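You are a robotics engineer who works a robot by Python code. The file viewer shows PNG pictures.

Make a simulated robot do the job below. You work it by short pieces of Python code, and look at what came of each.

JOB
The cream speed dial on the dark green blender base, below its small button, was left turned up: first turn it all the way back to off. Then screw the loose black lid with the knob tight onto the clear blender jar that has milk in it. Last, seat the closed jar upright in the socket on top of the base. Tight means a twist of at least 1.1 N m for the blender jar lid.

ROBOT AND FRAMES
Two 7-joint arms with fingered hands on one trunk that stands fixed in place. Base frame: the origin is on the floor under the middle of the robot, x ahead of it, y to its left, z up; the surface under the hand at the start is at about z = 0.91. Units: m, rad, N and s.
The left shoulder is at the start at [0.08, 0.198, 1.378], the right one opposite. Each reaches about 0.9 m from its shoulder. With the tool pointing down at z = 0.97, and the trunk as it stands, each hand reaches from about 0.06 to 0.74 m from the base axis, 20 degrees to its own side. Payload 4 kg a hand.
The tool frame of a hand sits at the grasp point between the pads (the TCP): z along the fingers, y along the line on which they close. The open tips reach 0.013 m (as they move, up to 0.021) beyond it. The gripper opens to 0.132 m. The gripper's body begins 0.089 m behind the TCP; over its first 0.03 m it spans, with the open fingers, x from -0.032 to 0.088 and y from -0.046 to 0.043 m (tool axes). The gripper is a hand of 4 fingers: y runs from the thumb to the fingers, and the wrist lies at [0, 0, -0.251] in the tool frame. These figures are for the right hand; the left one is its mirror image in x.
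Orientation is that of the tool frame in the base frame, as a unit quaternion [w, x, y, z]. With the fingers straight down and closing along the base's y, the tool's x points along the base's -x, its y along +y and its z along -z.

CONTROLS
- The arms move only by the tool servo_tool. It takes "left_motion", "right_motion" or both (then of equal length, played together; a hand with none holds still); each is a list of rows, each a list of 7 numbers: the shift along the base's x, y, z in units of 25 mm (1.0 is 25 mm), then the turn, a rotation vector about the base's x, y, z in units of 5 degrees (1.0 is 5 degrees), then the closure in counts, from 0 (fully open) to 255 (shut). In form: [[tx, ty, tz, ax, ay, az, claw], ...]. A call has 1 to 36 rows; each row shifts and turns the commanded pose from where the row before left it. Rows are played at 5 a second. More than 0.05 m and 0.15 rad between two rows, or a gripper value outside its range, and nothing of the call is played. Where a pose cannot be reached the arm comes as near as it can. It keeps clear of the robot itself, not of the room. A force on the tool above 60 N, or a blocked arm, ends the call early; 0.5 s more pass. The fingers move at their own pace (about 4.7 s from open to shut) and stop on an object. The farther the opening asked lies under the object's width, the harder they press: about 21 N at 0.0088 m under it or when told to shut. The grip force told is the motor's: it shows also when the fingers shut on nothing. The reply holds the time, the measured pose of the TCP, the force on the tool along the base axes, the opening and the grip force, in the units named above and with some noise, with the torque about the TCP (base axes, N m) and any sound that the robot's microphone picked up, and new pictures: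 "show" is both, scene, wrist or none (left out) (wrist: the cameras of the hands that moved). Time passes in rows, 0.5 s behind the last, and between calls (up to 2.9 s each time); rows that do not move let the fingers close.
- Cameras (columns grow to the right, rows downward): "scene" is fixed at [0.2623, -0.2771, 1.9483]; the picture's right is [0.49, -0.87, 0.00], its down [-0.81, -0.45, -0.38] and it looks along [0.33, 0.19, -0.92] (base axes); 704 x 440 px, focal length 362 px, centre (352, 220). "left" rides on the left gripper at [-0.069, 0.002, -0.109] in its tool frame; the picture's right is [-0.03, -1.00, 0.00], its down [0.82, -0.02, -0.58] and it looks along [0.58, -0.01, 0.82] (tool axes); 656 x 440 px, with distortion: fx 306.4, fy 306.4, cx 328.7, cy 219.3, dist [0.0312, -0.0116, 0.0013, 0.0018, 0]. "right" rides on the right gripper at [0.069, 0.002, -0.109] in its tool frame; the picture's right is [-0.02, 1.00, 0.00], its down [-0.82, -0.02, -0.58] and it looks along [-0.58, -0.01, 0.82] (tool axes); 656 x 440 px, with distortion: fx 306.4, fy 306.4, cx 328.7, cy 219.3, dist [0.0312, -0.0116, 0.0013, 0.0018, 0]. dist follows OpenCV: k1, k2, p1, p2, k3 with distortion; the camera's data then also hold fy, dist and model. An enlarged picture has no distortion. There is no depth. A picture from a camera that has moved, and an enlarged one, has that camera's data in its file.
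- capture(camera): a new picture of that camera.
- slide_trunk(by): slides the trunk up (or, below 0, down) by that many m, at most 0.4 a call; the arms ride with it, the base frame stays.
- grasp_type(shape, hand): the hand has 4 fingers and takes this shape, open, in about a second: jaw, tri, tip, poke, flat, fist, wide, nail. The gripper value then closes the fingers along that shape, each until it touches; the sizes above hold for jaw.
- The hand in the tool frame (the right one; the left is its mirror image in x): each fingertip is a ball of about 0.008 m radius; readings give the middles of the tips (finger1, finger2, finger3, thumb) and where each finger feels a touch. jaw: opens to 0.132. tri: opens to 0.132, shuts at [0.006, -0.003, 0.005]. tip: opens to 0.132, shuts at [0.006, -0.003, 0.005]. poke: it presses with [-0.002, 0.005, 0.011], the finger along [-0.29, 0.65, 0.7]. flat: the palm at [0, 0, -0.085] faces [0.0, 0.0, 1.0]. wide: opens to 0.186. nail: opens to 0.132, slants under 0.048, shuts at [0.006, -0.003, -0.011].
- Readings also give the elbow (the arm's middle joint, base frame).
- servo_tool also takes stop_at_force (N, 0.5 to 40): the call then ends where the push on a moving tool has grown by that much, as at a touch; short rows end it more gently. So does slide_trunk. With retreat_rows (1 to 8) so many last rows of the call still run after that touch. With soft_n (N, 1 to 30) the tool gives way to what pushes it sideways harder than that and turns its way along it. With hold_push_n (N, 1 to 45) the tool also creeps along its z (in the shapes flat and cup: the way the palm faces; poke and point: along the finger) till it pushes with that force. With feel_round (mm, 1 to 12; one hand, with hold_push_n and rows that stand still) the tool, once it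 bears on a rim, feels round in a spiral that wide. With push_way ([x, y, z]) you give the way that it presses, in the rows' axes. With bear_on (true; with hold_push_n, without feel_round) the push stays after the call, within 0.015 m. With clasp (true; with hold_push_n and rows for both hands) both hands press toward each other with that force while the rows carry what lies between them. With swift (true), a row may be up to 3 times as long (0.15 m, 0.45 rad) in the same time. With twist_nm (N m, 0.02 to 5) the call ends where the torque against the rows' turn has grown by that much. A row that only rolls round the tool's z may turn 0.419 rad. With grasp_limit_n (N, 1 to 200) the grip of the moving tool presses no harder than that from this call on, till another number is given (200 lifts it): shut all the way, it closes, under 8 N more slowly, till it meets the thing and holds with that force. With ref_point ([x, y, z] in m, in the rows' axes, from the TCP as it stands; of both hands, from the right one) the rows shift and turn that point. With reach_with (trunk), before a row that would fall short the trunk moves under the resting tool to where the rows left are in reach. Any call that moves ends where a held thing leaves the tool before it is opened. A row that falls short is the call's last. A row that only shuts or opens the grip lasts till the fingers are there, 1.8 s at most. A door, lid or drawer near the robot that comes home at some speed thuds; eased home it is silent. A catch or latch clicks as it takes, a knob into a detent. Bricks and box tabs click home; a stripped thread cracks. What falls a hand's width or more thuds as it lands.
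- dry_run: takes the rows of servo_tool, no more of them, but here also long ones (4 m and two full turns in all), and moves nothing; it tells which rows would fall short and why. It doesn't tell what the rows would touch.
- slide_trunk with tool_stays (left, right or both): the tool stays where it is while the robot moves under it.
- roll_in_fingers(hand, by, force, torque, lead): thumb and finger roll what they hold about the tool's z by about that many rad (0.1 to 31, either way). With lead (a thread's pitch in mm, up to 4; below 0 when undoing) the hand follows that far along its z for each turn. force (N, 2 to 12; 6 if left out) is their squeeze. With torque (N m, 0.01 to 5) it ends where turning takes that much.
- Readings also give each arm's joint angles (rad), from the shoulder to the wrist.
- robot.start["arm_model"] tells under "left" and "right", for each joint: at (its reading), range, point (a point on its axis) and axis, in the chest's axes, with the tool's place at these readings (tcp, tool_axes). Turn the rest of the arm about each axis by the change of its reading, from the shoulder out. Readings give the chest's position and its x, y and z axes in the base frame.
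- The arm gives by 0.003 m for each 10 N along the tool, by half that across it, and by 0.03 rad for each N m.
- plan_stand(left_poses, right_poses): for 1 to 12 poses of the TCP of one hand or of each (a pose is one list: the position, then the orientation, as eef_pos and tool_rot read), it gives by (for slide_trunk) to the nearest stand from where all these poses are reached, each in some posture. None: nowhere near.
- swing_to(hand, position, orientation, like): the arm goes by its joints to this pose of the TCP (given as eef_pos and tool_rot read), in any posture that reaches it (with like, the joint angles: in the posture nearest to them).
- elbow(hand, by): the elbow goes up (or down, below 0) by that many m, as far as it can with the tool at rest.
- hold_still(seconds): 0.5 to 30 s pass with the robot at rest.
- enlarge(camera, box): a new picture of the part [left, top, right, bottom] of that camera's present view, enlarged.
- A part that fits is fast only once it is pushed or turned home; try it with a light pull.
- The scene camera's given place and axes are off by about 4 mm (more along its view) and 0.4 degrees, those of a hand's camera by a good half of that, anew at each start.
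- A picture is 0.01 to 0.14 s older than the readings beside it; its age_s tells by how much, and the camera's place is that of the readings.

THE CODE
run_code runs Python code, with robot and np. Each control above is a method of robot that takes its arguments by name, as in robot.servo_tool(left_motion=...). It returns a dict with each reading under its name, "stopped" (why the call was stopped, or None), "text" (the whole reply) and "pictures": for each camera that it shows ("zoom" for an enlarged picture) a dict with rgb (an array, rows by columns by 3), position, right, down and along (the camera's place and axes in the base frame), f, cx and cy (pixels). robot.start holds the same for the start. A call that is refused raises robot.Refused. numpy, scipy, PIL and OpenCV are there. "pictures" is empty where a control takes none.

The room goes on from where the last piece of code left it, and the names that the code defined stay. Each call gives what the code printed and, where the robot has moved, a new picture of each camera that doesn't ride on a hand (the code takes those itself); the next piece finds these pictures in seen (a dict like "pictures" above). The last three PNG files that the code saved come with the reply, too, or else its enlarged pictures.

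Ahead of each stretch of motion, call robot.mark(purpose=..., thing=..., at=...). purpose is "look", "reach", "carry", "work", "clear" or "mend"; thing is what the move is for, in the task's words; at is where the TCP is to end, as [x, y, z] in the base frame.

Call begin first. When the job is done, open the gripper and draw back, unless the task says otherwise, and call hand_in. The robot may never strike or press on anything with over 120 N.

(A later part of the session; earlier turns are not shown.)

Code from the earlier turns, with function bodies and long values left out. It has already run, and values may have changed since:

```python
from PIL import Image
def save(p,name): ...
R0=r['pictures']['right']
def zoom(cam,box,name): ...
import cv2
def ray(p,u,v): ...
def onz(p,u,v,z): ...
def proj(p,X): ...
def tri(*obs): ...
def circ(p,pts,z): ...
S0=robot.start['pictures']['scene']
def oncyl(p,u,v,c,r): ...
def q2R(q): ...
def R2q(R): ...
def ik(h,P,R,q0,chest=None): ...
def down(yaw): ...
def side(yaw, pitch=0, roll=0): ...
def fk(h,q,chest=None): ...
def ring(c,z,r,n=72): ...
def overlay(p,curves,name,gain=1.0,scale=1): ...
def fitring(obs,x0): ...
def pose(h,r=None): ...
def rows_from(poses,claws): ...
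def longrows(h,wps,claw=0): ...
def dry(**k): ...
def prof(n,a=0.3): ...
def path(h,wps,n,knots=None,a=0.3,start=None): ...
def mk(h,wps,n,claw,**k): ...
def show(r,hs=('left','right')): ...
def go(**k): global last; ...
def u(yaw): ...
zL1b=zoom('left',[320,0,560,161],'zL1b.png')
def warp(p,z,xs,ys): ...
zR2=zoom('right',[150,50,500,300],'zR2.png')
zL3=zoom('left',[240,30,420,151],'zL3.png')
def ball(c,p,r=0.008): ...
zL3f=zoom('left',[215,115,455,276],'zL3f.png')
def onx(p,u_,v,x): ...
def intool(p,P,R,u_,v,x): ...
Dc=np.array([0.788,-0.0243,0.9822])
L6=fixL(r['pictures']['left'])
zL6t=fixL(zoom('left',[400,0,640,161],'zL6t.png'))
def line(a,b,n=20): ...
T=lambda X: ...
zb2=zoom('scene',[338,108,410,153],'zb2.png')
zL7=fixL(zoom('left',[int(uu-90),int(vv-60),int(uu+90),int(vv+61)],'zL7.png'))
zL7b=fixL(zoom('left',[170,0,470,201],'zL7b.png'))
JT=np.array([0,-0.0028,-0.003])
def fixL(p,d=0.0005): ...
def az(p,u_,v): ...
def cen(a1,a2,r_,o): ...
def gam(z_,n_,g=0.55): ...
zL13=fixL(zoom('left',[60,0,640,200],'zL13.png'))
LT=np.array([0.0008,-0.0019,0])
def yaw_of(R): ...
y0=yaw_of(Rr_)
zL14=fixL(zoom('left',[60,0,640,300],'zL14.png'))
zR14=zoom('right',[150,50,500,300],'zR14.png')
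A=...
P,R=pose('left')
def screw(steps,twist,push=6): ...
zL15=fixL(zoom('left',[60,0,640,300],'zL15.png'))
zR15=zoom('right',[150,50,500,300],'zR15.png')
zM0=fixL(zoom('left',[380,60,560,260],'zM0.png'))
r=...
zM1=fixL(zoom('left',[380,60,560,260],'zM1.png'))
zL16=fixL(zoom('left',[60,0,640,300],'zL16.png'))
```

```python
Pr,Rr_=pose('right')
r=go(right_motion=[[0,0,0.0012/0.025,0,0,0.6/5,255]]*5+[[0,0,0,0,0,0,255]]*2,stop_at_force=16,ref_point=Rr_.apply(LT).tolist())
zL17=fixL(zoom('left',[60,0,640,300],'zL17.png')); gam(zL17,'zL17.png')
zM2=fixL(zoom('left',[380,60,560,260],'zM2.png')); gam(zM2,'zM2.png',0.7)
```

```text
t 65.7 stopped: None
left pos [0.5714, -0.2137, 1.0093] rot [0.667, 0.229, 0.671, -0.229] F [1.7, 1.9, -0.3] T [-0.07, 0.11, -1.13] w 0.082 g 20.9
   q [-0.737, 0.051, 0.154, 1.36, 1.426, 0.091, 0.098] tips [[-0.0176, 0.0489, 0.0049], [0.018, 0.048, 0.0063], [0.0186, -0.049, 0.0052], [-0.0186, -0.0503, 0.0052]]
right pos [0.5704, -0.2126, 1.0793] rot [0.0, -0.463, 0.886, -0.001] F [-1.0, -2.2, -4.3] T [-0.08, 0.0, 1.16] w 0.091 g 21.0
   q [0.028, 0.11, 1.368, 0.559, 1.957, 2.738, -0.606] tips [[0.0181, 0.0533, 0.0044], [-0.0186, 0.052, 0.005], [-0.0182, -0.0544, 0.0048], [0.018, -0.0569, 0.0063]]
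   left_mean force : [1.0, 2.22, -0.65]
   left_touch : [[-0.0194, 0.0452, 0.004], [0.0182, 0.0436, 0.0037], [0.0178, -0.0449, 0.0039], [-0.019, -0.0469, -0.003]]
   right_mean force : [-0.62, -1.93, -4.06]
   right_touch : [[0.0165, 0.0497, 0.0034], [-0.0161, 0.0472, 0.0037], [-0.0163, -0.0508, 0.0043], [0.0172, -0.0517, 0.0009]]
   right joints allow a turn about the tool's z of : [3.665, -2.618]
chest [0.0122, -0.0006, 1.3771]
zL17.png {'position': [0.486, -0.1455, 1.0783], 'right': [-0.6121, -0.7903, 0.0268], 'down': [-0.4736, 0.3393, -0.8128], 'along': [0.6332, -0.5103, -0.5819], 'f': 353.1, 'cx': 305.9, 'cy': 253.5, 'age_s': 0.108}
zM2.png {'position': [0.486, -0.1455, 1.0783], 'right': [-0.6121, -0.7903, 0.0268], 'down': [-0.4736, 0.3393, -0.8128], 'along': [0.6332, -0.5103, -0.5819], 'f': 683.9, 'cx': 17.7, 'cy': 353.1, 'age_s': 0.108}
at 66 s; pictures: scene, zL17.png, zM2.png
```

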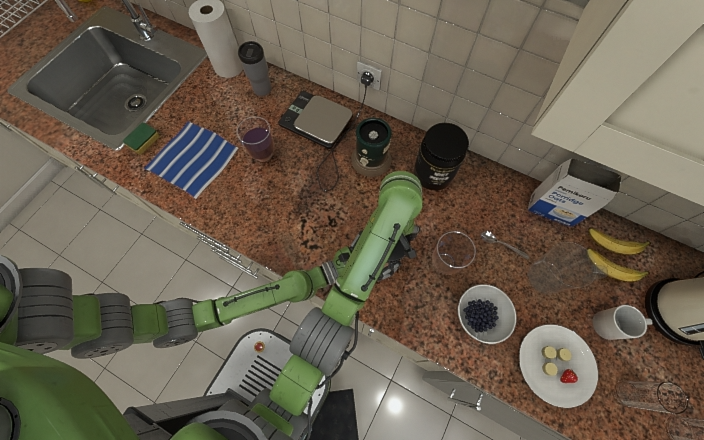

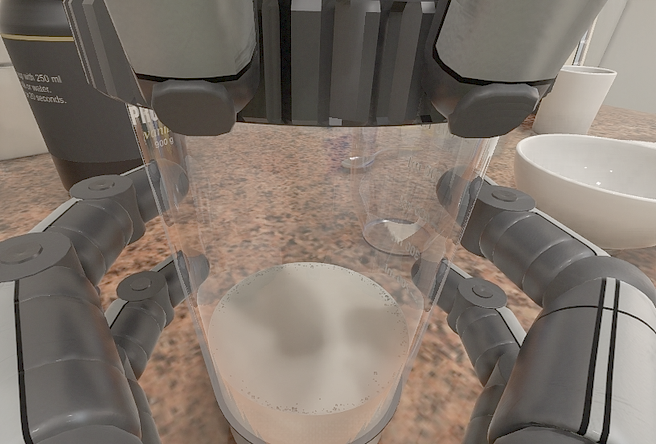

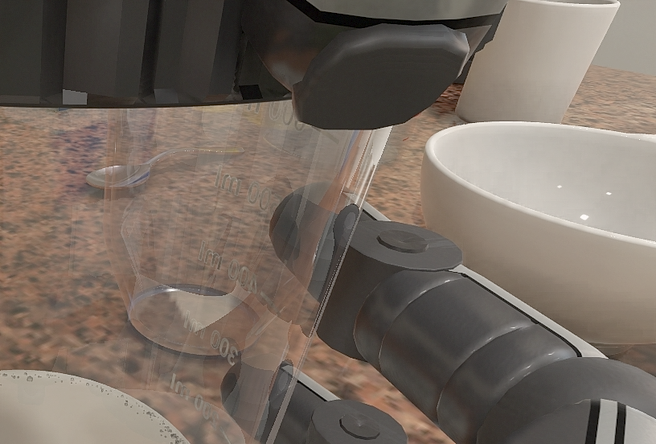

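```python
Pr,Rr_=pose('right'); yr=yaw_of(Rr_)
robot.mark(purpose='clear',thing='black lid with the knob',at=[0.565,-0.41,1.14])
Rr=[[0,0,-0.001/0.025,0,0,0,25]]
Rr+=mk('right',[(Pr+[0,-0.002,0.03],down(yr)),([0.569,-0.26,1.128],down(yr-4)),([0.565,-0.41,1.14],down(yr-20))],13,0,knots=[0,0.17,0.4,1],a=0.3)
dry(right_motion=Rr)
r=go(right_motion=Rr)
L18=fixL(robot.capture(camera='left')['pictures']['left'])
P,R=pose('left'); jc=P+R.apply(JT); print('jar',jc,'rot',np.degrees((R*side(-36).inv()).as_rotvec()))
overlay(L18,[ring(jc,1.0625,0.0527),ring(jc,0.9642,0.0418),ring(jc,0.9105,0.040)],'l18.png',1.4,2)
zj18=zoom('scene',[335,205,447,275],'zj18.png')
R18=robot.capture(camera='right')['pictures']['right']; gam(R18,'r18.png',0.75)
```

```text
right max step 0.025 m 0.046 rad
every row is in reach
right fingertips at the last pose, as now bent (base frame): [[0.52, -0.375, 1.136], [0.551, -0.356, 1.136], [0.609, -0.446, 1.137], [0.58, -0.467, 1.136]]
--
t 70.5 stopped: None
left pos [0.5722, -0.214, 1.0076] rot [0.672, 0.218, 0.674, -0.216] F [-0.2, 0.6, -2.3] T [0.09, 0.0, -0.01] w 0.0817 g 20.3
   q [-0.756, 0.068, 0.124, 1.363, 1.386, 0.152, 0.103] tips [[-0.0176, 0.0489, 0.0049], [0.0185, 0.0463, 0.0054], [0.0181, -0.0507, 0.0058], [-0.018, -0.0514, 0.0051]]
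right pos [0.5637, -0.4095, 1.1409] rot [0.0, -0.288, 0.958, 0.001] F [-0.7, 0.6, -0.7] T [0.01, 0.02, -0.01] w 0.1322 g 0.0
   q [0.422, 0.428, 1.342, 0.26, 1.974, 2.724, -0.606] tips [[0.018, 0.0743, 0.0047], [-0.0181, 0.0738, 0.0054], [-0.018, -0.0739, 0.0058], [0.0179, -0.0733, 0.0054]]
   left_touch : [[-0.0187, 0.0443, 0.0034], [0.0182, 0.0437, 0.0048], [0.0176, -0.0452, 0.0037], [-0.0195, -0.0479, -0.0018]]
   right joints allow a turn about the tool's z of : [3.665, -2.443]
chest [0.0118, -0.0028, 1.38]
jar [ 0.5681 -0.2145  1.0076] rot [0.2042 0.104  0.2575]
zj18.png {'position': [0.2623, -0.2771, 1.9483], 'right': [0.4857, -0.8741, 0.0], 'down': [-0.808, -0.449, -0.3815], 'along': [0.3335, 0.1853, -0.9244], 'f': 2277.8, 'cx': 106.9, 'cy': 94.3, 'age_s': 0.101}
at 70 s; pictures: scene, l18.png, zj18.png, r18.png
```

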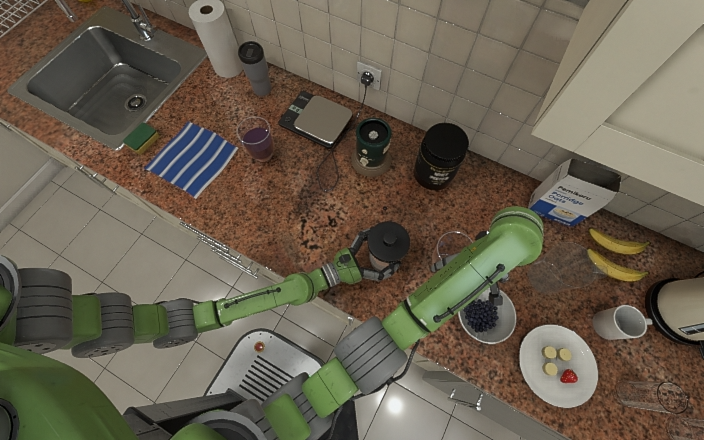

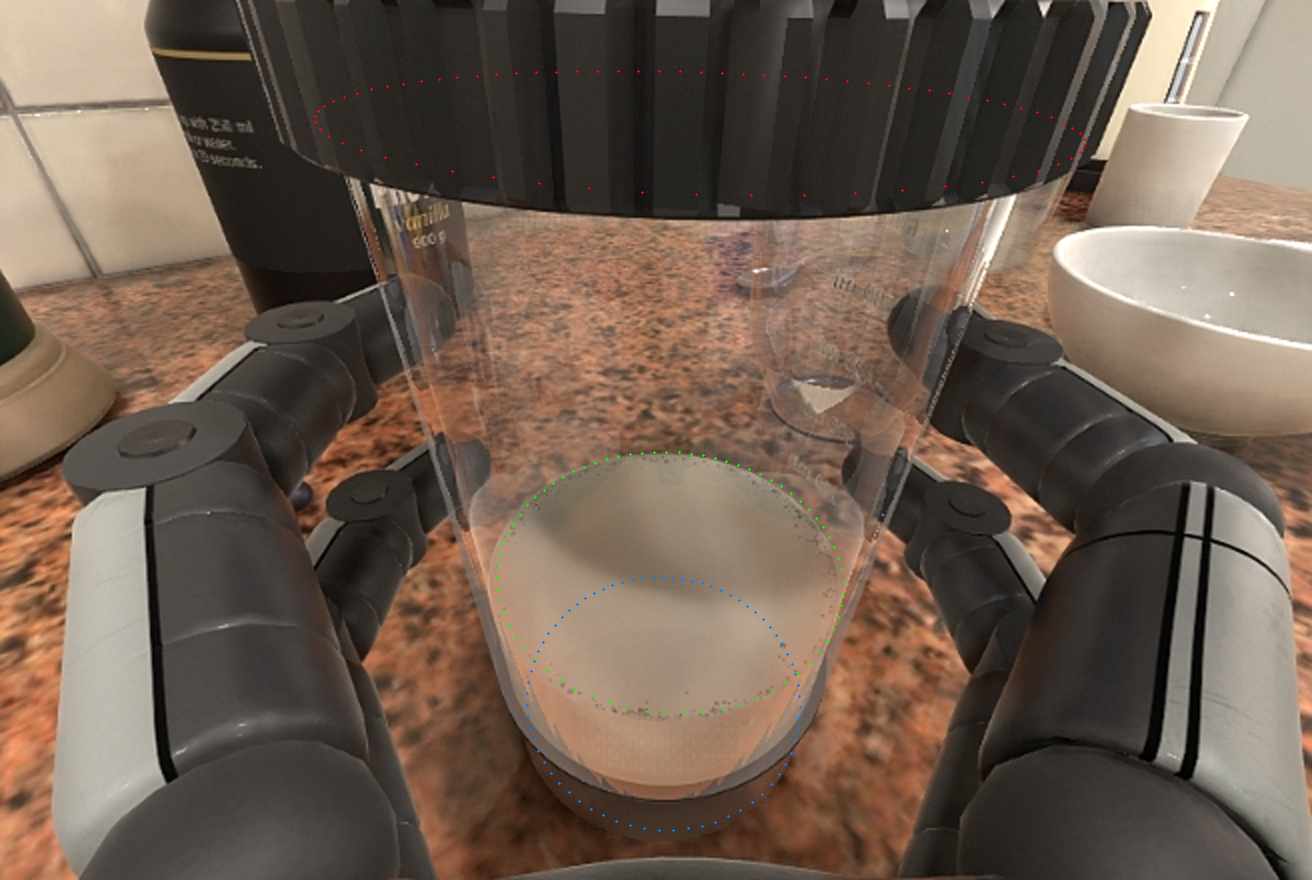

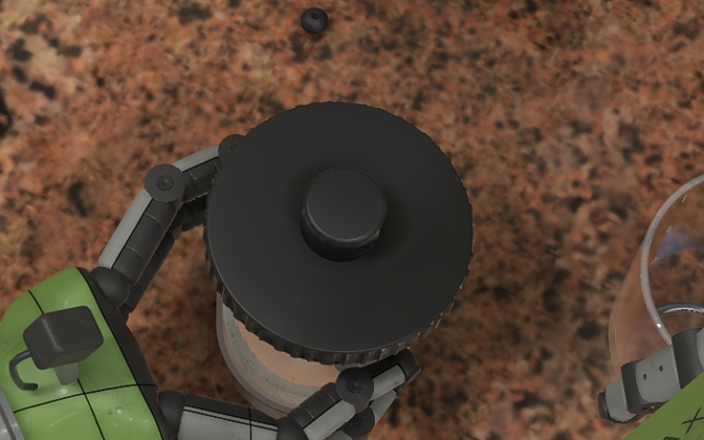

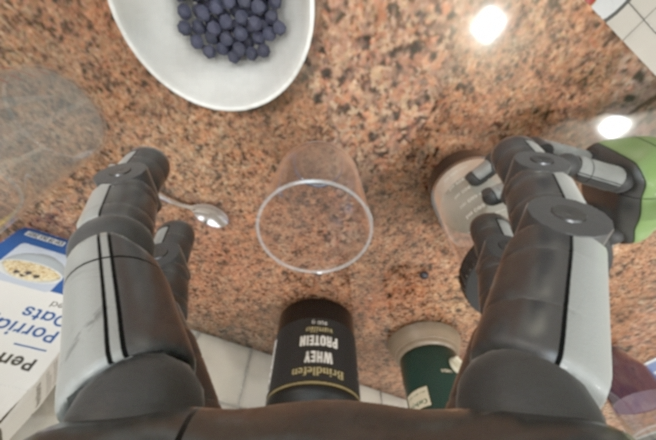

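```python
v1=fixL(zL1b); v3=fixL(zL3f); v3b=fixL(zL3); v6=fixL(L6,-0.0018); v7=fixL(zL7b,-0.0018); v7c=fixL(zL7,-0.0018); v6t=fixL(zL6t,-0.0018)
obs=[(v1,[(130,245),(150,302),(200,343),(255,356)]),(v3b,[(85,290),(130,362),(335,418),(480,398),(570,348)]),(v6,[(220,25),(226,85),(243,145),(235,4)]),(v7c,[(41,100),(80,200),(180,295),(300,356),(370,366),(420,350)])]
x,e=fitring(obs,[0.854,-0.022,0.945,0.053]); print('collar ring',x,e)
for o_ in obs:
    print(circ(o_[0],o_[1],x[2]))
sockL=[(232,10),(290,80),(400,113),(490,85),(540,20)]
sockS=[(210,232),(350,117),(490,234),(348,350),(250,152),(450,152),(252,315),(446,316)]
for z in [1.06,1.064,1.068,1.072]:
    print(circ(v1,sockL,z),circ(zb2,sockS,z))
Cb=x[:2]
overlay(v6t,[ring(Cb,1.062,0.0535,180),ring(Cb,1.066,0.049,180)],'o6.png',2.2,2)
overlay(v1,[ring(Cb,1.065,0.0425,180),ring(Cb,x[2],x[3],180),ring(Cb,0.9125,0.068,180)],'o7.png',2.0,2)
print('lid top scene',circ(zj18,[(208,226),(340,103),(471,228),(340,351),(248,139),(433,140),(247,314),(432,315)],1.079))
```

```text
collar ring [ 0.8524 -0.0245  0.9471  0.0505] 0.0024923756646335875
[ 0.8507 -0.0226  0.9471  0.048   0.0001]
[ 0.8532 -0.0234  0.9471  0.0507  0.0005]
[ 0.8558 -0.0361  0.9471  0.0612  0.0004]
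[ 0.8514 -0.0247  0.9471  0.0503  0.0008]
[ 0.8587 -0.0279  1.06    0.0439  0.0001] [ 0.8603 -0.0183  1.06    0.0421  0.0004]
[ 0.8547 -0.0255  1.064   0.043   0.0001] [ 0.8576 -0.0195  1.064   0.0419  0.0004]
[ 0.8506 -0.023   1.068   0.0421  0.0001] [ 0.8549 -0.0206  1.068   0.0417  0.0004]
[ 0.8465 -0.0206  1.072   0.0412  0.0001] [ 0.8522 -0.0218  1.072   0.0415  0.0004]
lid top scene [ 0.572  -0.2125  1.079   0.0529  0.0007]
at 70 s; pictures: o6.png, o7.png
```

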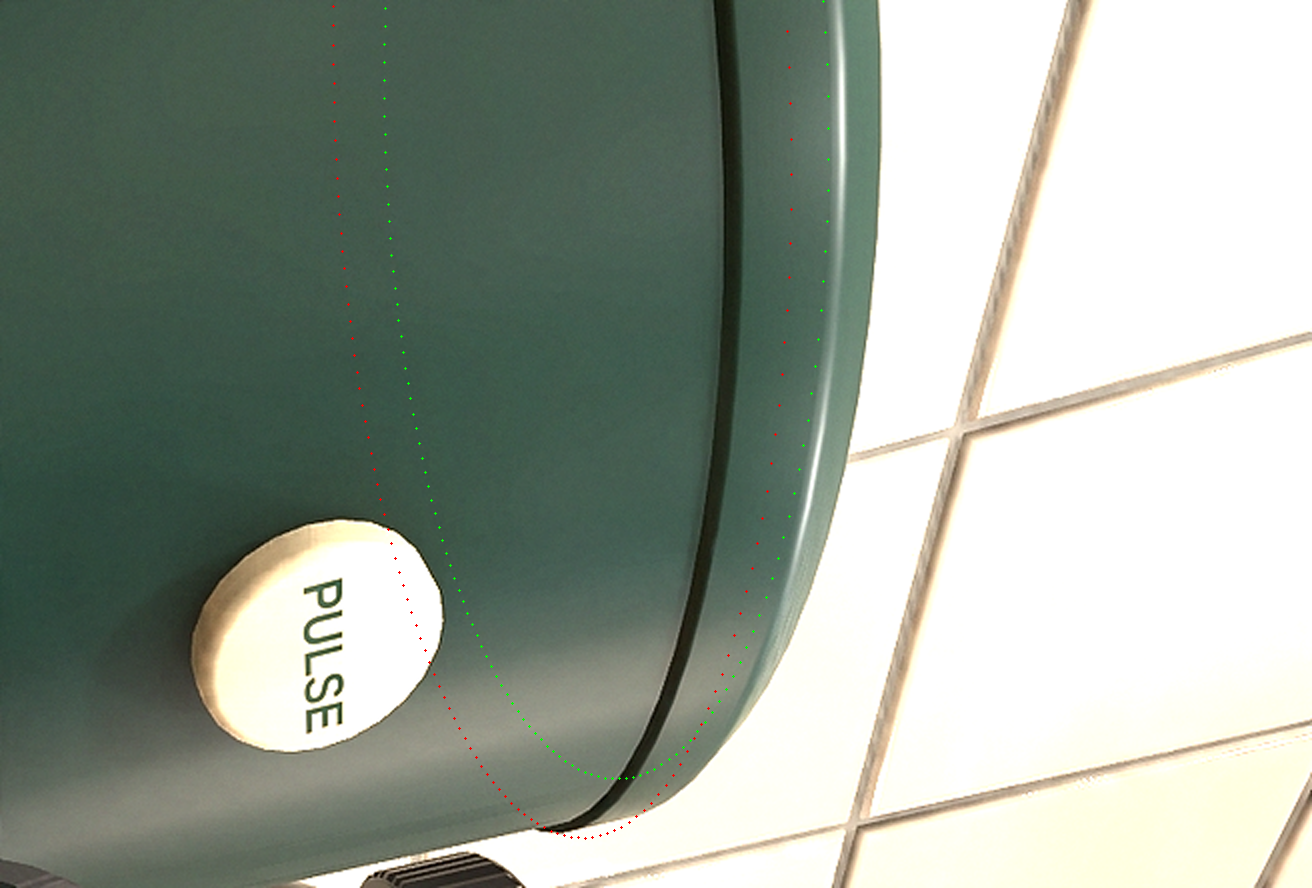

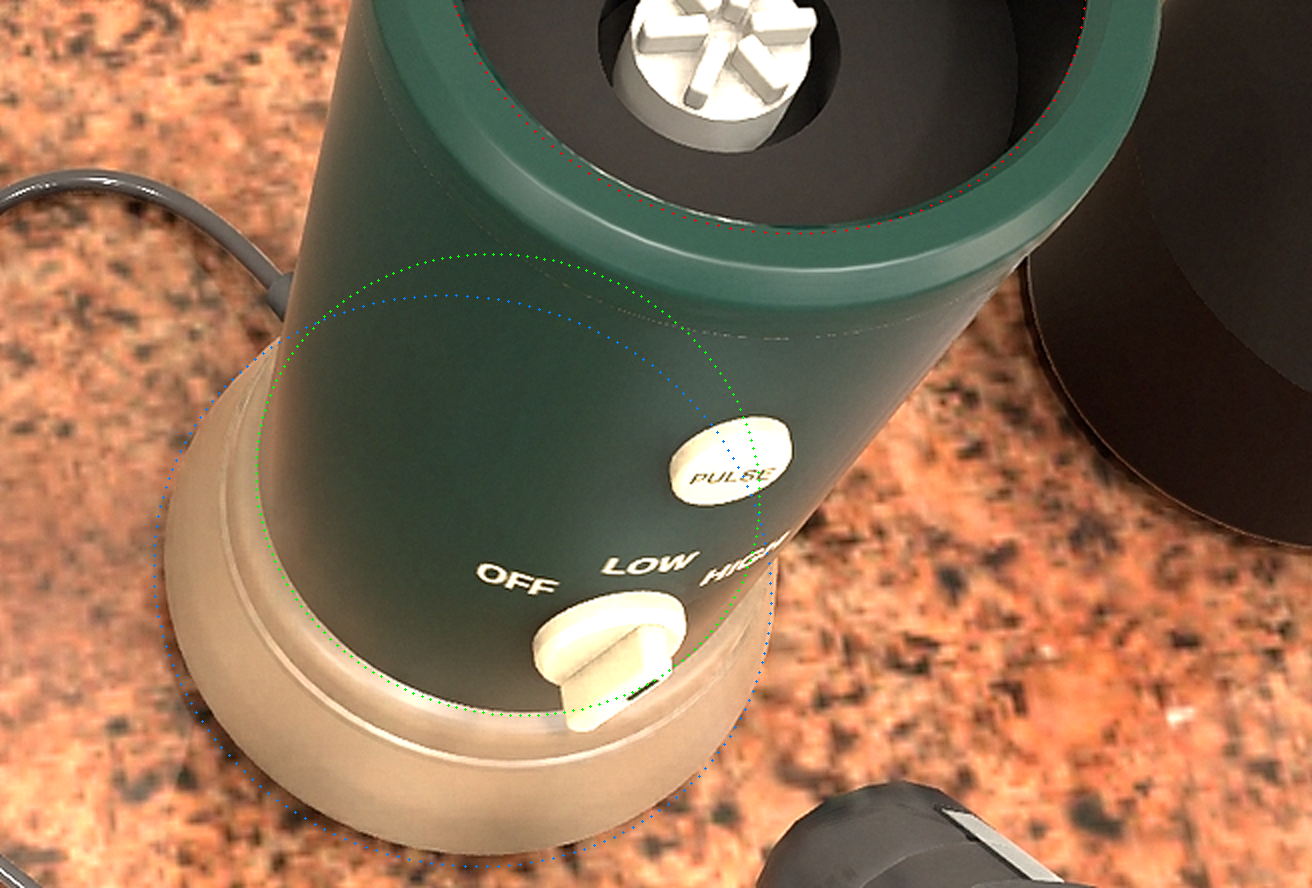

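```python
wallx=onz(R0,400,328,0.9105)[0]; print('wall',wallx,'plug',onx(S0,368,78,wallx-0.025))
JT=np.array([0,-0.002,-0.003])
Sk=np.array([0.8517,-0.0233])
Rs_=side(-5)
def tcp_for(xy,z,R): return np.array([xy[0],xy[1],z])-R.apply(JT)
P,R=pose('left'); j0=(P+R.apply(JT))[:2]
f=lambda s: j0+(Sk-j0)*s
wps=[(tcp_for(f(0.03),1.045,side(-35)),side(-35)),(tcp_for(f(0.28),1.15,side(-27)),side(-27)),(tcp_for(f(0.62),1.196,side(-16)),side(-16)),(tcp_for(f(0.95),1.194,side(-6.5)),side(-6.5)),(tcp_for(Sk,1.174,Rs_),Rs_)]
Lr=mk('left',wps,28,255,a=0.3)
t=robot.dry_run(left_motion=Lr)['text']; print(t[:300])
if t.startswith('every row') and wallx>0.94:
    robot.mark(purpose='carry',thing='closed blender jar',at=tcp_for(Sk,1.147,Rs_).tolist())
    r=go(left_motion=Lr,show='wrist')
    L19=fixL(r['pictures']['left'])
    P,R=pose('left'); jc=P+R.apply(JT); jb=P+R.apply(JT+[0.097,0,0]); print('jar',jc,'bottom',jb,'rot',np.degrees((R*Rs_.inv()).as_rotvec()))
    zL19=fixL(zoom('left',[200,265,460,440],'zL19.png'))
    overlay(zL19,[ring(jb,jb[2],0.0405,120),ring(Sk,1.068,0.042,120)],'zL19.png',2.2,2)
    zs19=zoom('scene',[318,80,446,160],'zs19.png'); gam(zs19,'zs19.png',0.7)
```

```text
wall 1.045051221395509 plug [1.0201 0.087  1.0739]
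left max step 0.021 m 0.030 rad
every row is in reach
left fingertips at the last pose, as now bent (base frame): [[0.863, 0.027, 1.192], [0.864, 0.025, 1.156], [0.854, -0.072, 1.156], [0.854, -0.074, 1.192]]
t 77.3 stopped: None
left pos [0.8532, -0.0213, 1.1758] rot [0.706, 0.03, 0.706, -0.03] F [0.1, 0.3, -5.7] T [0.0, 0.05, 0.03] w 0.0811 g 21.0
   q [-0.367, 0.45, 0.675, 0.536, 1.765, 0.335, -0.379] tips [[-0.0176, 0.0489, 0.0049], [0.0183, 0.0468, 0.0048], [0.0181, -0.0507, 0.0058], [-0.018, -0.0514, 0.0051]]
right pos [0.5651, -0.411, 1.1419] rot [0.001, -0.288, 0.958, 0.0] F [-0.5, 1.2, -0.1] T [0.0, 0.02, 0.01] w 0.1322 g 0.1
   q [0.424, 0.421, 1.337, 0.279, 1.962, 2.738, -0.62] tips [[0.018, 0.0743, 0.0047], [-0.0181, 0.0738, 0.0054], [-0.018, -0.0739, 0.0058], [0.0179, -0.0733, 0.0054]]
   left_touch : [[-0.019, 0.044, 0.003], [0.0182, 0.0425, 0.0036], [0.0185, -0.0453, 0.0039], [-0.0197, -0.0482, -0.0022]]
   left joints allow a turn about the tool's z of : [3.316, -3.665]
chest [0.0138, -0.0022, 1.3811]
jar [ 0.85   -0.023   1.1758] bottom [ 0.85   -0.023   1.0788] rot [-0.     -0.      0.1336]
zL19.png {'position': [0.745, -0.0094, 1.2441], 'right': [-0.0864, -0.9959, 0.0252], 'down': [-0.5781, 0.0295, -0.8154], 'along': [0.8113, -0.085, -0.5783], 'f': 778.0, 'cx': 325.4, 'cy': -111.6, 'age_s': 0.11}
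zs19.png {'position': [0.2623, -0.2771, 1.9483], 'right': [0.4857, -0.8741, 0.0], 'down': [-0.808, -0.449, -0.3815], 'along': [0.3335, 0.1853, -0.9244], 'f': 1993.1, 'cx': 187.0, 'cy': 770.0, 'age_s': 0.107}
at 77 s; pictures: scene, zL19.png, zs19.png
```

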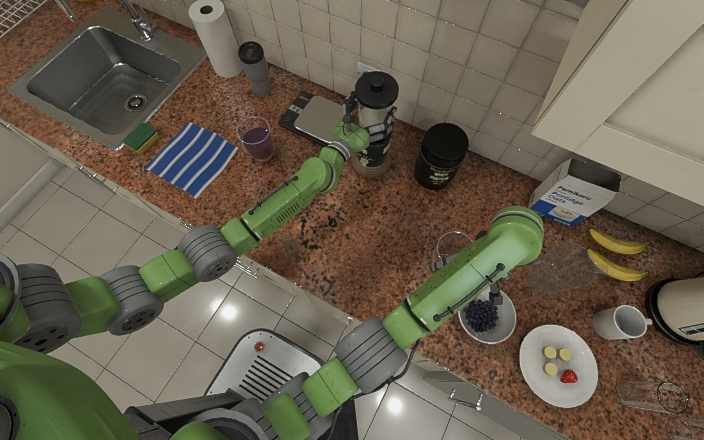

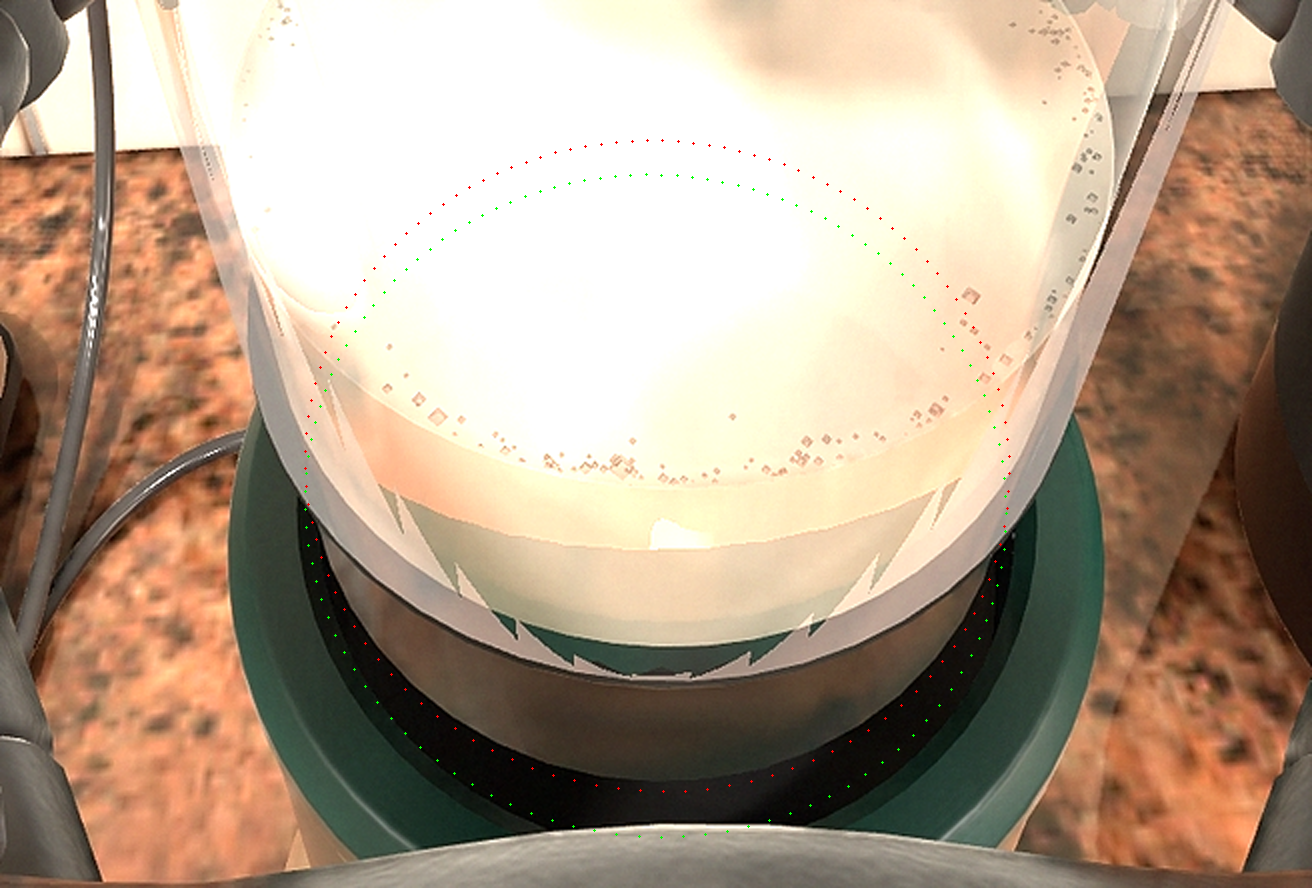

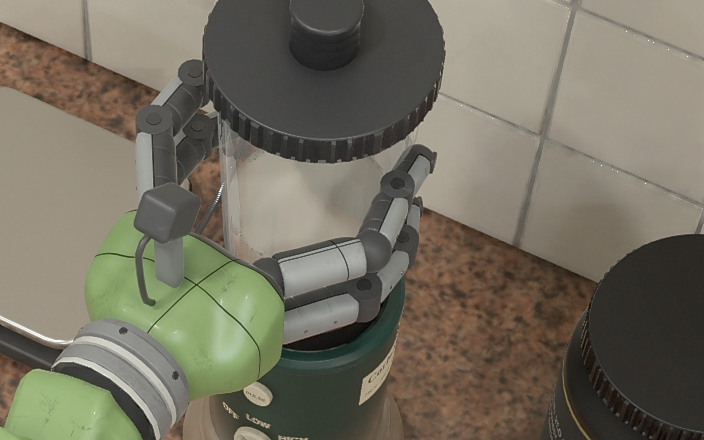

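```python
h=lambda L:[(a/2,b/2) for a,b in L]
cs=circ(zL19,h([(298,520),(328,645),(400,745),(500,812),(835,812),(925,742),(998,625),(1017,540)]),1.067)
cf=circ(zL19,h([(325,560),(378,660),(480,742),(660,780),(830,738),(930,660),(990,570)]),jb[2]+0.0005)
print(cs,cf); d=cs[:2]-cf[:2]; print('offset',d)
d=np.clip(d,-0.002,0.002)
dz=[0.002,0.003,0.003,0.002,0.002,0.002,0.002,0.002,0.002,0.002,0.002,0.002,0.0015,0.0015,0.0015,0.0015,0.0015,0.0015,0.0015,0.0015,0.0015]
Lr=[[float(d[0]/3/0.025) if i<3 else 0,float(d[1]/3/0.025) if i<3 else 0,-z/0.025,0,0,0,255] for i,z in enumerate(dz)]
r=go(left_motion=Lr,stop_at_force=6,show='wrist')
P,R=pose('left'); jc=P+R.apply(JT); jb=P+R.apply(JT+[0.097,0,0]); print('jar',jc,'bottom',jb,'rot',np.degrees((R*Rs_.inv()).as_rotvec()))
zL20=fixL(zoom('left',[200,265,460,440],'zL20.png')); gam(zL20,'zL20.png')
zs20=zoom('scene',[308,80,452,170],'zs20.png'); gam(zs20,'zs20.png',0.7)
```

```text
[ 0.8521 -0.0236  1.067   0.0434  0.0001] [ 0.8508 -0.0227  1.0793  0.0406  0.0003]
offset [ 0.0013 -0.0009]
t 81.2 stopped: stopped in row 17 (left hand): the force on the tool changed by as much as was asked; the commanded pose now lies on the row's line, as far along as the tool got
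left pos [0.8545, -0.0224, 1.1471] rot [0.705, 0.033, 0.708, -0.03] F [-0.1, -0.7, -1.3] T [0.05, 0.02, 0.02] w 0.081 g 21.2
   q [-0.365, 0.513, 0.489, 0.621, 1.648, 0.326, -0.253] tips [[-0.0176, 0.0489, 0.0049], [0.0183, 0.0468, 0.0048], [0.0181, -0.0507, 0.0058], [-0.0198, -0.052, 0.005]]
right pos [0.5648, -0.4112, 1.142] rot [0.001, -0.288, 0.958, 0.0] F [-1.0, -0.2, 1.2] T [-0.03, 0.01, -0.03] w 0.1322 g 0.1
   q [0.424, 0.422, 1.335, 0.279, 1.962, 2.738, -0.618] tips [[0.018, 0.0743, 0.0047], [-0.0181, 0.0738, 0.0054], [-0.018, -0.0739, 0.0058], [0.0179, -0.0733, 0.0054]]
   left_touch : [[-0.0185, 0.0437, 0.003], [0.0185, 0.0428, 0.0042], [0.0181, -0.0457, 0.0043], [-0.0186, -0.0479, -0.0025]]
   left joints allow a turn about the tool's z of : [3.491, -3.491]
   stopped in row 17 (left hand) : the force on the tool changed by as much as was asked; the commanded pose now lies on the row's line, as far along as the tool got
chest [0.0128, -0.0014, 1.3797]
jar [ 0.8513 -0.0241  1.1471] bottom [ 0.8509 -0.0237  1.0501] rot [ 0.2534  0.2322 -0.1058]
zL20.png {'position': [0.7458, -0.0103, 1.2165], 'right': [-0.0882, -0.9958, 0.0223], 'down': [-0.579, 0.033, -0.8147], 'along': [0.8106, -0.0847, -0.5795], 'f': 778.0, 'cx': 325.4, 'cy': -111.6, 'age_s': 0.109}
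zs20.png {'position': [0.2623, -0.2771, 1.9483], 'right': [0.4857, -0.8741, 0.0], 'down': [-0.808, -0.449, -0.3815], 'along': [0.3335, 0.1853, -0.9244], 'f': 1771.6, 'cx': 215.1, 'cy': 684.4, 'age_s': 0.106}
at 81 s; pictures: scene, zL20.png, zs20.png
```

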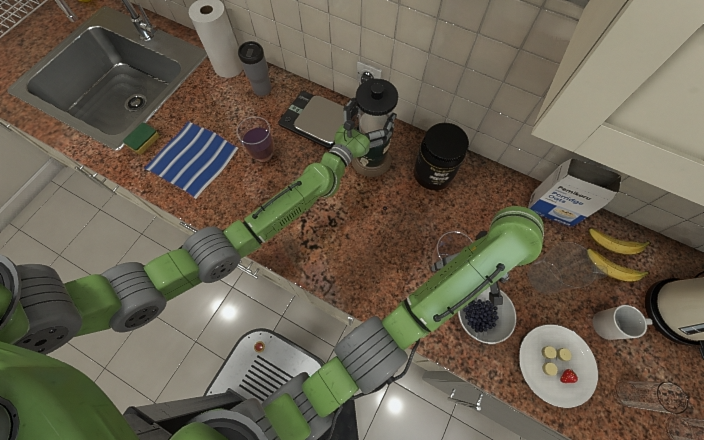

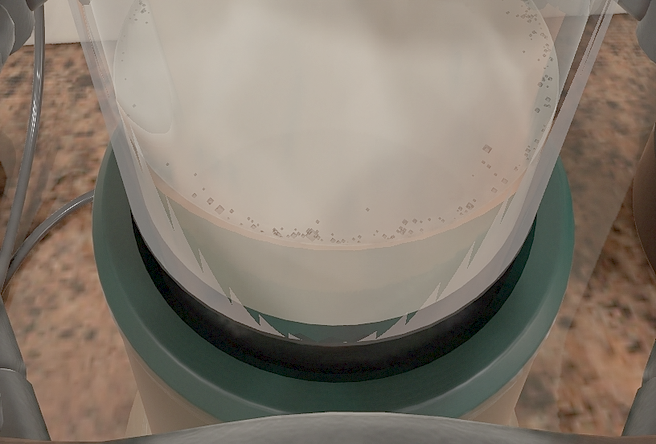

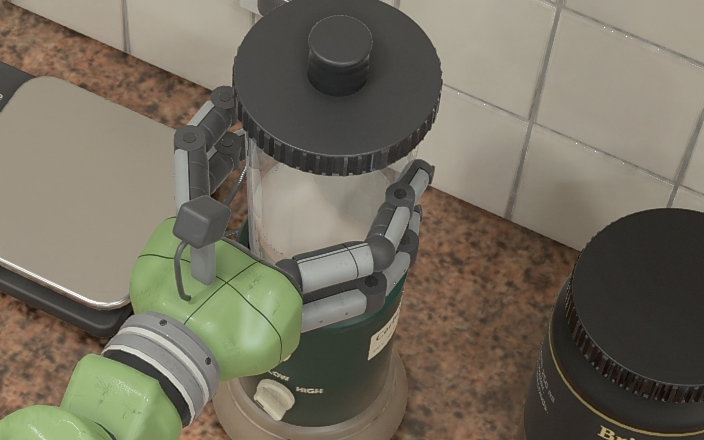

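```python
robot.mark(purpose='work',thing='closed blender jar',at=[0.8545,-0.0224,1.146])
r=go(left_motion=[[0,0,-0.0012/0.025,0,0,0,255]]*3+[[0,0,0,0,0,0,255]]*2,stop_at_force=15,show='wrist')
zL21=fixL(zoom('left',[200,265,460,440],'zL21.png')); gam(zL21,'zL21.png')
zs21=zoom('scene',[308,80,452,170],'zs21.png')
A=np.stack([cv2.cvtColor(zs20['rgb'],cv2.COLOR_RGB2GRAY)]+[cv2.cvtColor(zs21['rgb'],cv2.COLOR_RGB2GRAY)]*2,2)
Image.fromarray((255*(cv2.resize(A,None,fx=2,fy=2)/255.)**0.6).astype(np.uint8)).save('cmp.png')
```

```text
t 82.3 stopped: None
left pos [0.8535, -0.0221, 1.1479] rot [0.707, 0.032, 0.706, -0.03] F [1.8, 0.8, 4.1] T [0.1, 0.07, -0.06] w 0.081 g 20.9
   q [-0.367, 0.518, 0.471, 0.634, 1.634, 0.325, -0.239] tips [[-0.0176, 0.0489, 0.0049], [0.0183, 0.0468, 0.0048], [0.0181, -0.0507, 0.0058], [-0.0198, -0.052, 0.005]]
right pos [0.5632, -0.4105, 1.1412] rot [0.001, -0.288, 0.958, 0.0] F [-0.1, -0.5, 0.9] T [0.02, -0.01, -0.04] w 0.1322 g 0.0
   q [0.422, 0.422, 1.333, 0.279, 1.962, 2.738, -0.618] tips [[0.018, 0.0743, 0.0047], [-0.0181, 0.0738, 0.0054], [-0.018, -0.0739, 0.0058], [0.0179, -0.0733, 0.0054]]
   left_mean force : [1.81, -0.16, 3.58]
   left_touch : [[-0.0194, 0.0438, 0.0029], [0.0179, 0.0423, 0.0035], [0.0178, -0.0452, 0.0041], [-0.0195, -0.0478, -0.0015]]
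   right_mean force : [0.03, 0.42, 0.11]
   left joints allow a turn about the tool's z of : [3.491, -3.316]
chest [0.0118, -0.0011, 1.3803]
zL21.png {'position': [0.7447, -0.0116, 1.2154], 'right': [-0.0892, -0.9958, 0.0195], 'down': [-0.5763, 0.0357, -0.8164], 'along': [0.8124, -0.0841, -0.577], 'f': 778.0, 'cx': 325.4, 'cy': -111.6, 'age_s': 0.096}
zs21.png {'position': [0.2623, -0.2771, 1.9483], 'right': [0.4857, -0.8741, 0.0], 'down': [-0.808, -0.449, -0.3815], 'along': [0.3335, 0.1853, -0.9244], 'f': 1771.6, 'cx': 215.1, 'cy': 684.4, 'age_s': 0.094}
at 82 s; pictures: scene, zL21.png, zs21.png, cmp.png
```

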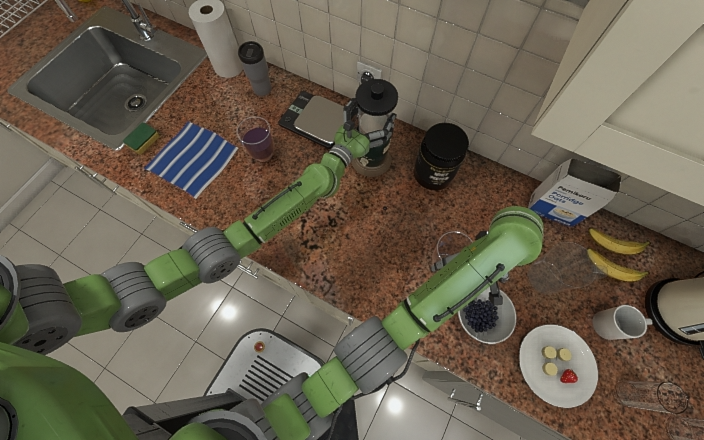

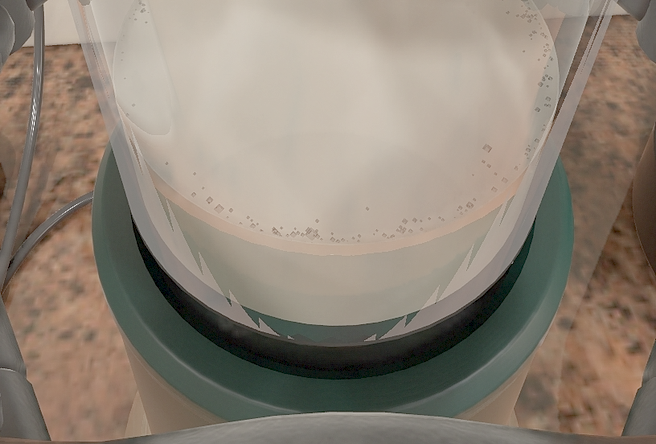

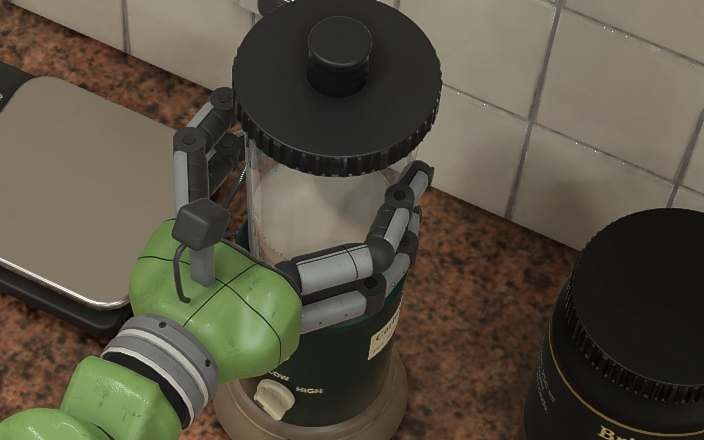

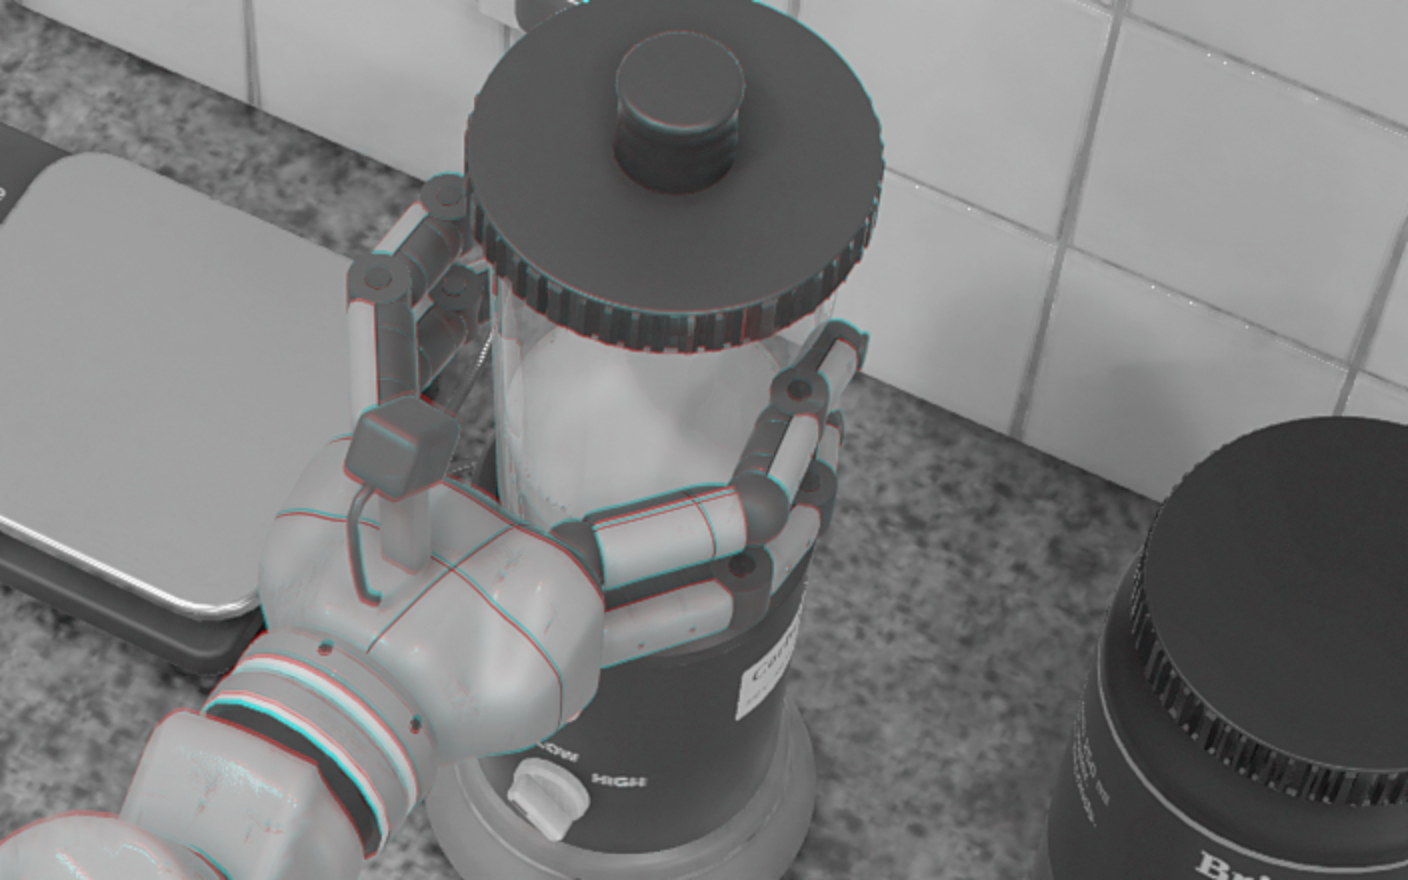

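```python
P,R=pose('left'); end=P-0.19*u(-5)+[0,0.0,0.008]
robot.mark(purpose='clear',thing='closed blender jar',at=end.tolist())
Lr=[[0,0,0,0,0,0,10]]+mk('left',[(end,Rs_)],12,0,a=0.35)
r=go(left_motion=Lr,show='wrist')
L22=fixL(r['pictures']['left'])
overlay(L22,[ring(Sk,1.068,0.043),ring(Sk,0.9642+0.14,0.0418),ring(Sk,1.0617+0.14,0.0527)],'l22.png',1.5,2)
zs22=zoom('scene',[288,72,464,182],'zs22.png'); gam(zs22,'zs22.png',0.75)
uu,vv=proj(L22,Dc)[0]
zL22=fixL(zoom('left',[int(uu-60),int(vv-50),int(uu+60),int(vv+31)],'zL22.png')); gam(zL22,'zL22.png',0.75)
```

```text
left max step 0.021 m 0.000 rad
t 88.2 stopped: None
left pos [0.6652, -0.0043, 1.1515] rot [0.707, 0.031, 0.706, -0.032] F [0.0, 0.0, 0.1] T [-0.01, 0.02, -0.02] w 0.1302 g 0.0
   q [-0.504, -0.468, 1.218, 1.011, 1.824, 0.52, -0.557] tips [[-0.0184, 0.074, 0.0046], [0.018, 0.0741, 0.0045], [0.0182, -0.0744, 0.0052], [-0.0182, -0.0736, 0.0045]]
right pos [0.5631, -0.4103, 1.1414] rot [0.001, -0.288, 0.958, 0.0] F [-0.4, -0.1, -0.2] T [0.04, 0.0, 0.01] w 0.1322 g 0.1
   q [0.422, 0.426, 1.328, 0.279, 1.963, 2.737, -0.616] tips [[0.018, 0.0743, 0.0047], [-0.0181, 0.0738, 0.0054], [-0.018, -0.0739, 0.0058], [0.0179, -0.0733, 0.0054]]
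   left joints allow a turn about the tool's z of : [2.967, -4.014]
chest [0.0119, 0.0001, 1.3803]
zs22.png {'position': [0.2623, -0.2771, 1.9483], 'right': [0.4857, -0.8741, 0.0], 'down': [-0.808, -0.449, -0.3815], 'along': [0.3335, 0.1853, -0.9244], 'f': 1449.5, 'cx': 256.0, 'cy': 592.0, 'age_s': 0.103}
zL22.png {'position': [0.5566, 0.0067, 1.2184], 'right': [-0.0895, -0.9956, 0.0275], 'down': [-0.577, 0.0294, -0.8162], 'along': [0.8119, -0.089, -0.5771], 'f': 1677.5, 'cx': 310.2, 'cy': -24.8, 'age_s': 0.105}
at 88 s; pictures: scene, l22.png, zs22.png, zL22.png
```

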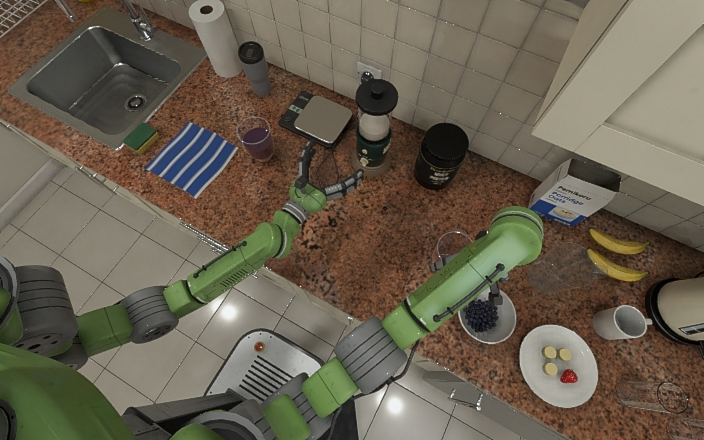

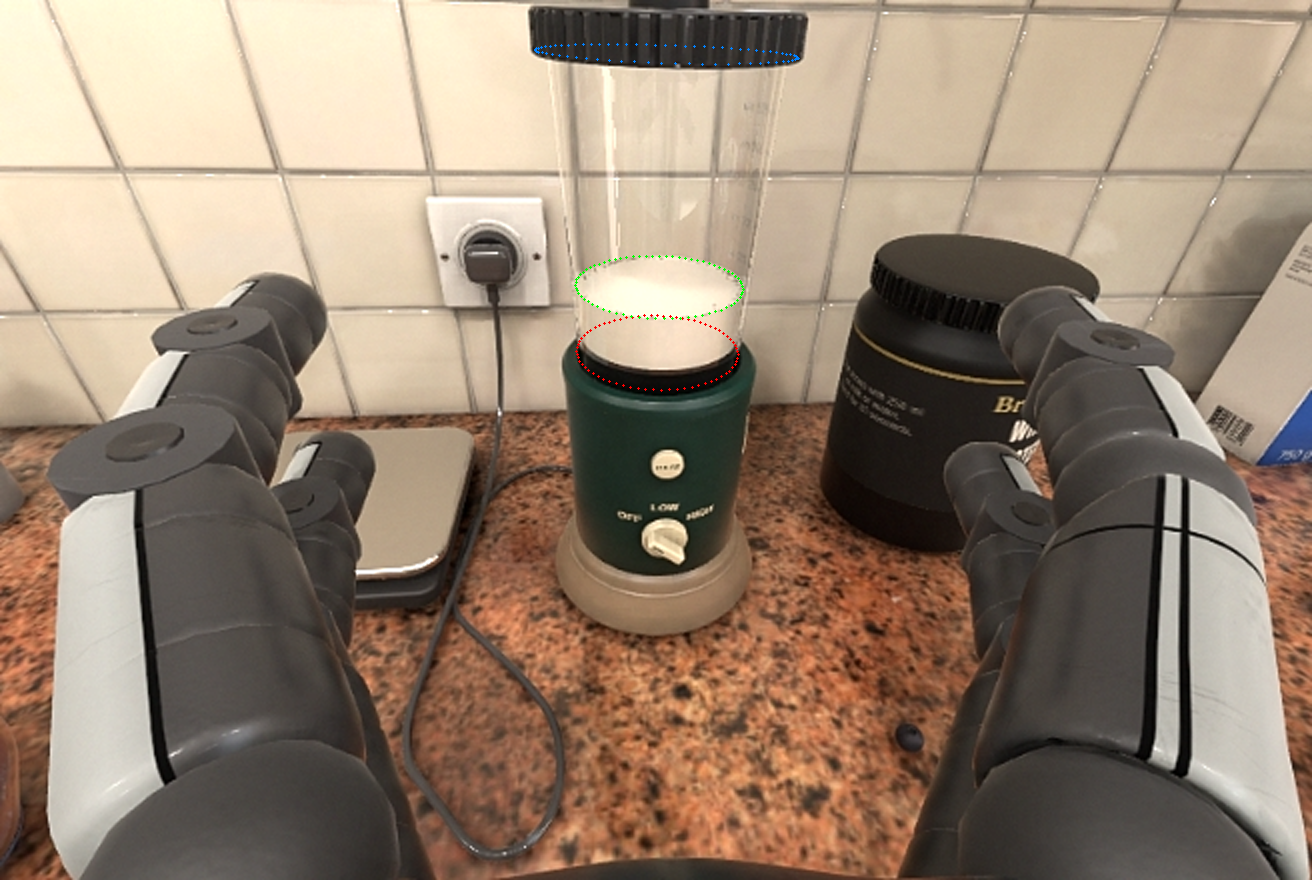

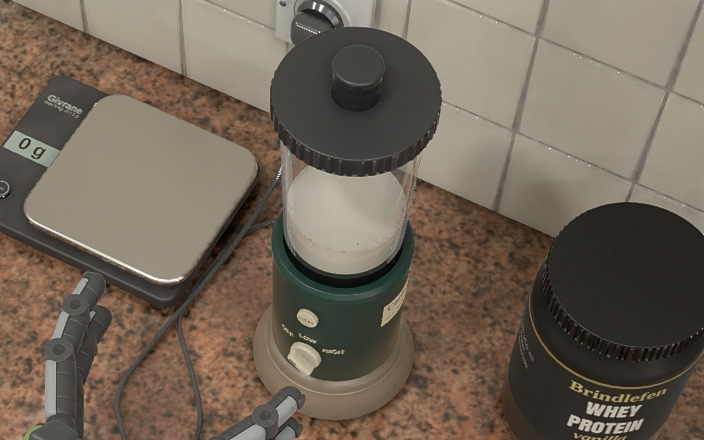

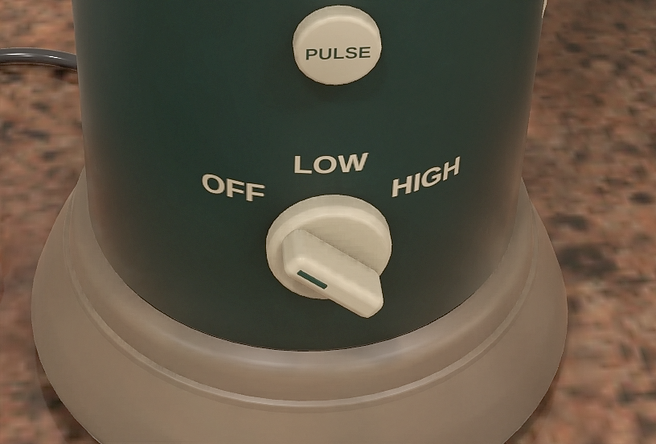

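```python
S1=robot.capture(camera='scene')['pictures']['scene']
A=np.stack([cv2.cvtColor(S0['rgb'],cv2.COLOR_RGB2GRAY)]+[cv2.cvtColor(S1['rgb'],cv2.COLOR_RGB2GRAY)]*2,2)
Image.fromarray(cv2.resize(A,None,fx=2,fy=2)).save('cmp.png')
e1,e2=onx(zL22,298,273,0.7862),onx(zL22,327,288,0.7862); d=e1-e2; print('dial angle',np.degrees(np.arctan2(d[1],d[2])))
```

```text
dial angle 52.329236129759465
at 88 s; pictures: cmp.png
```

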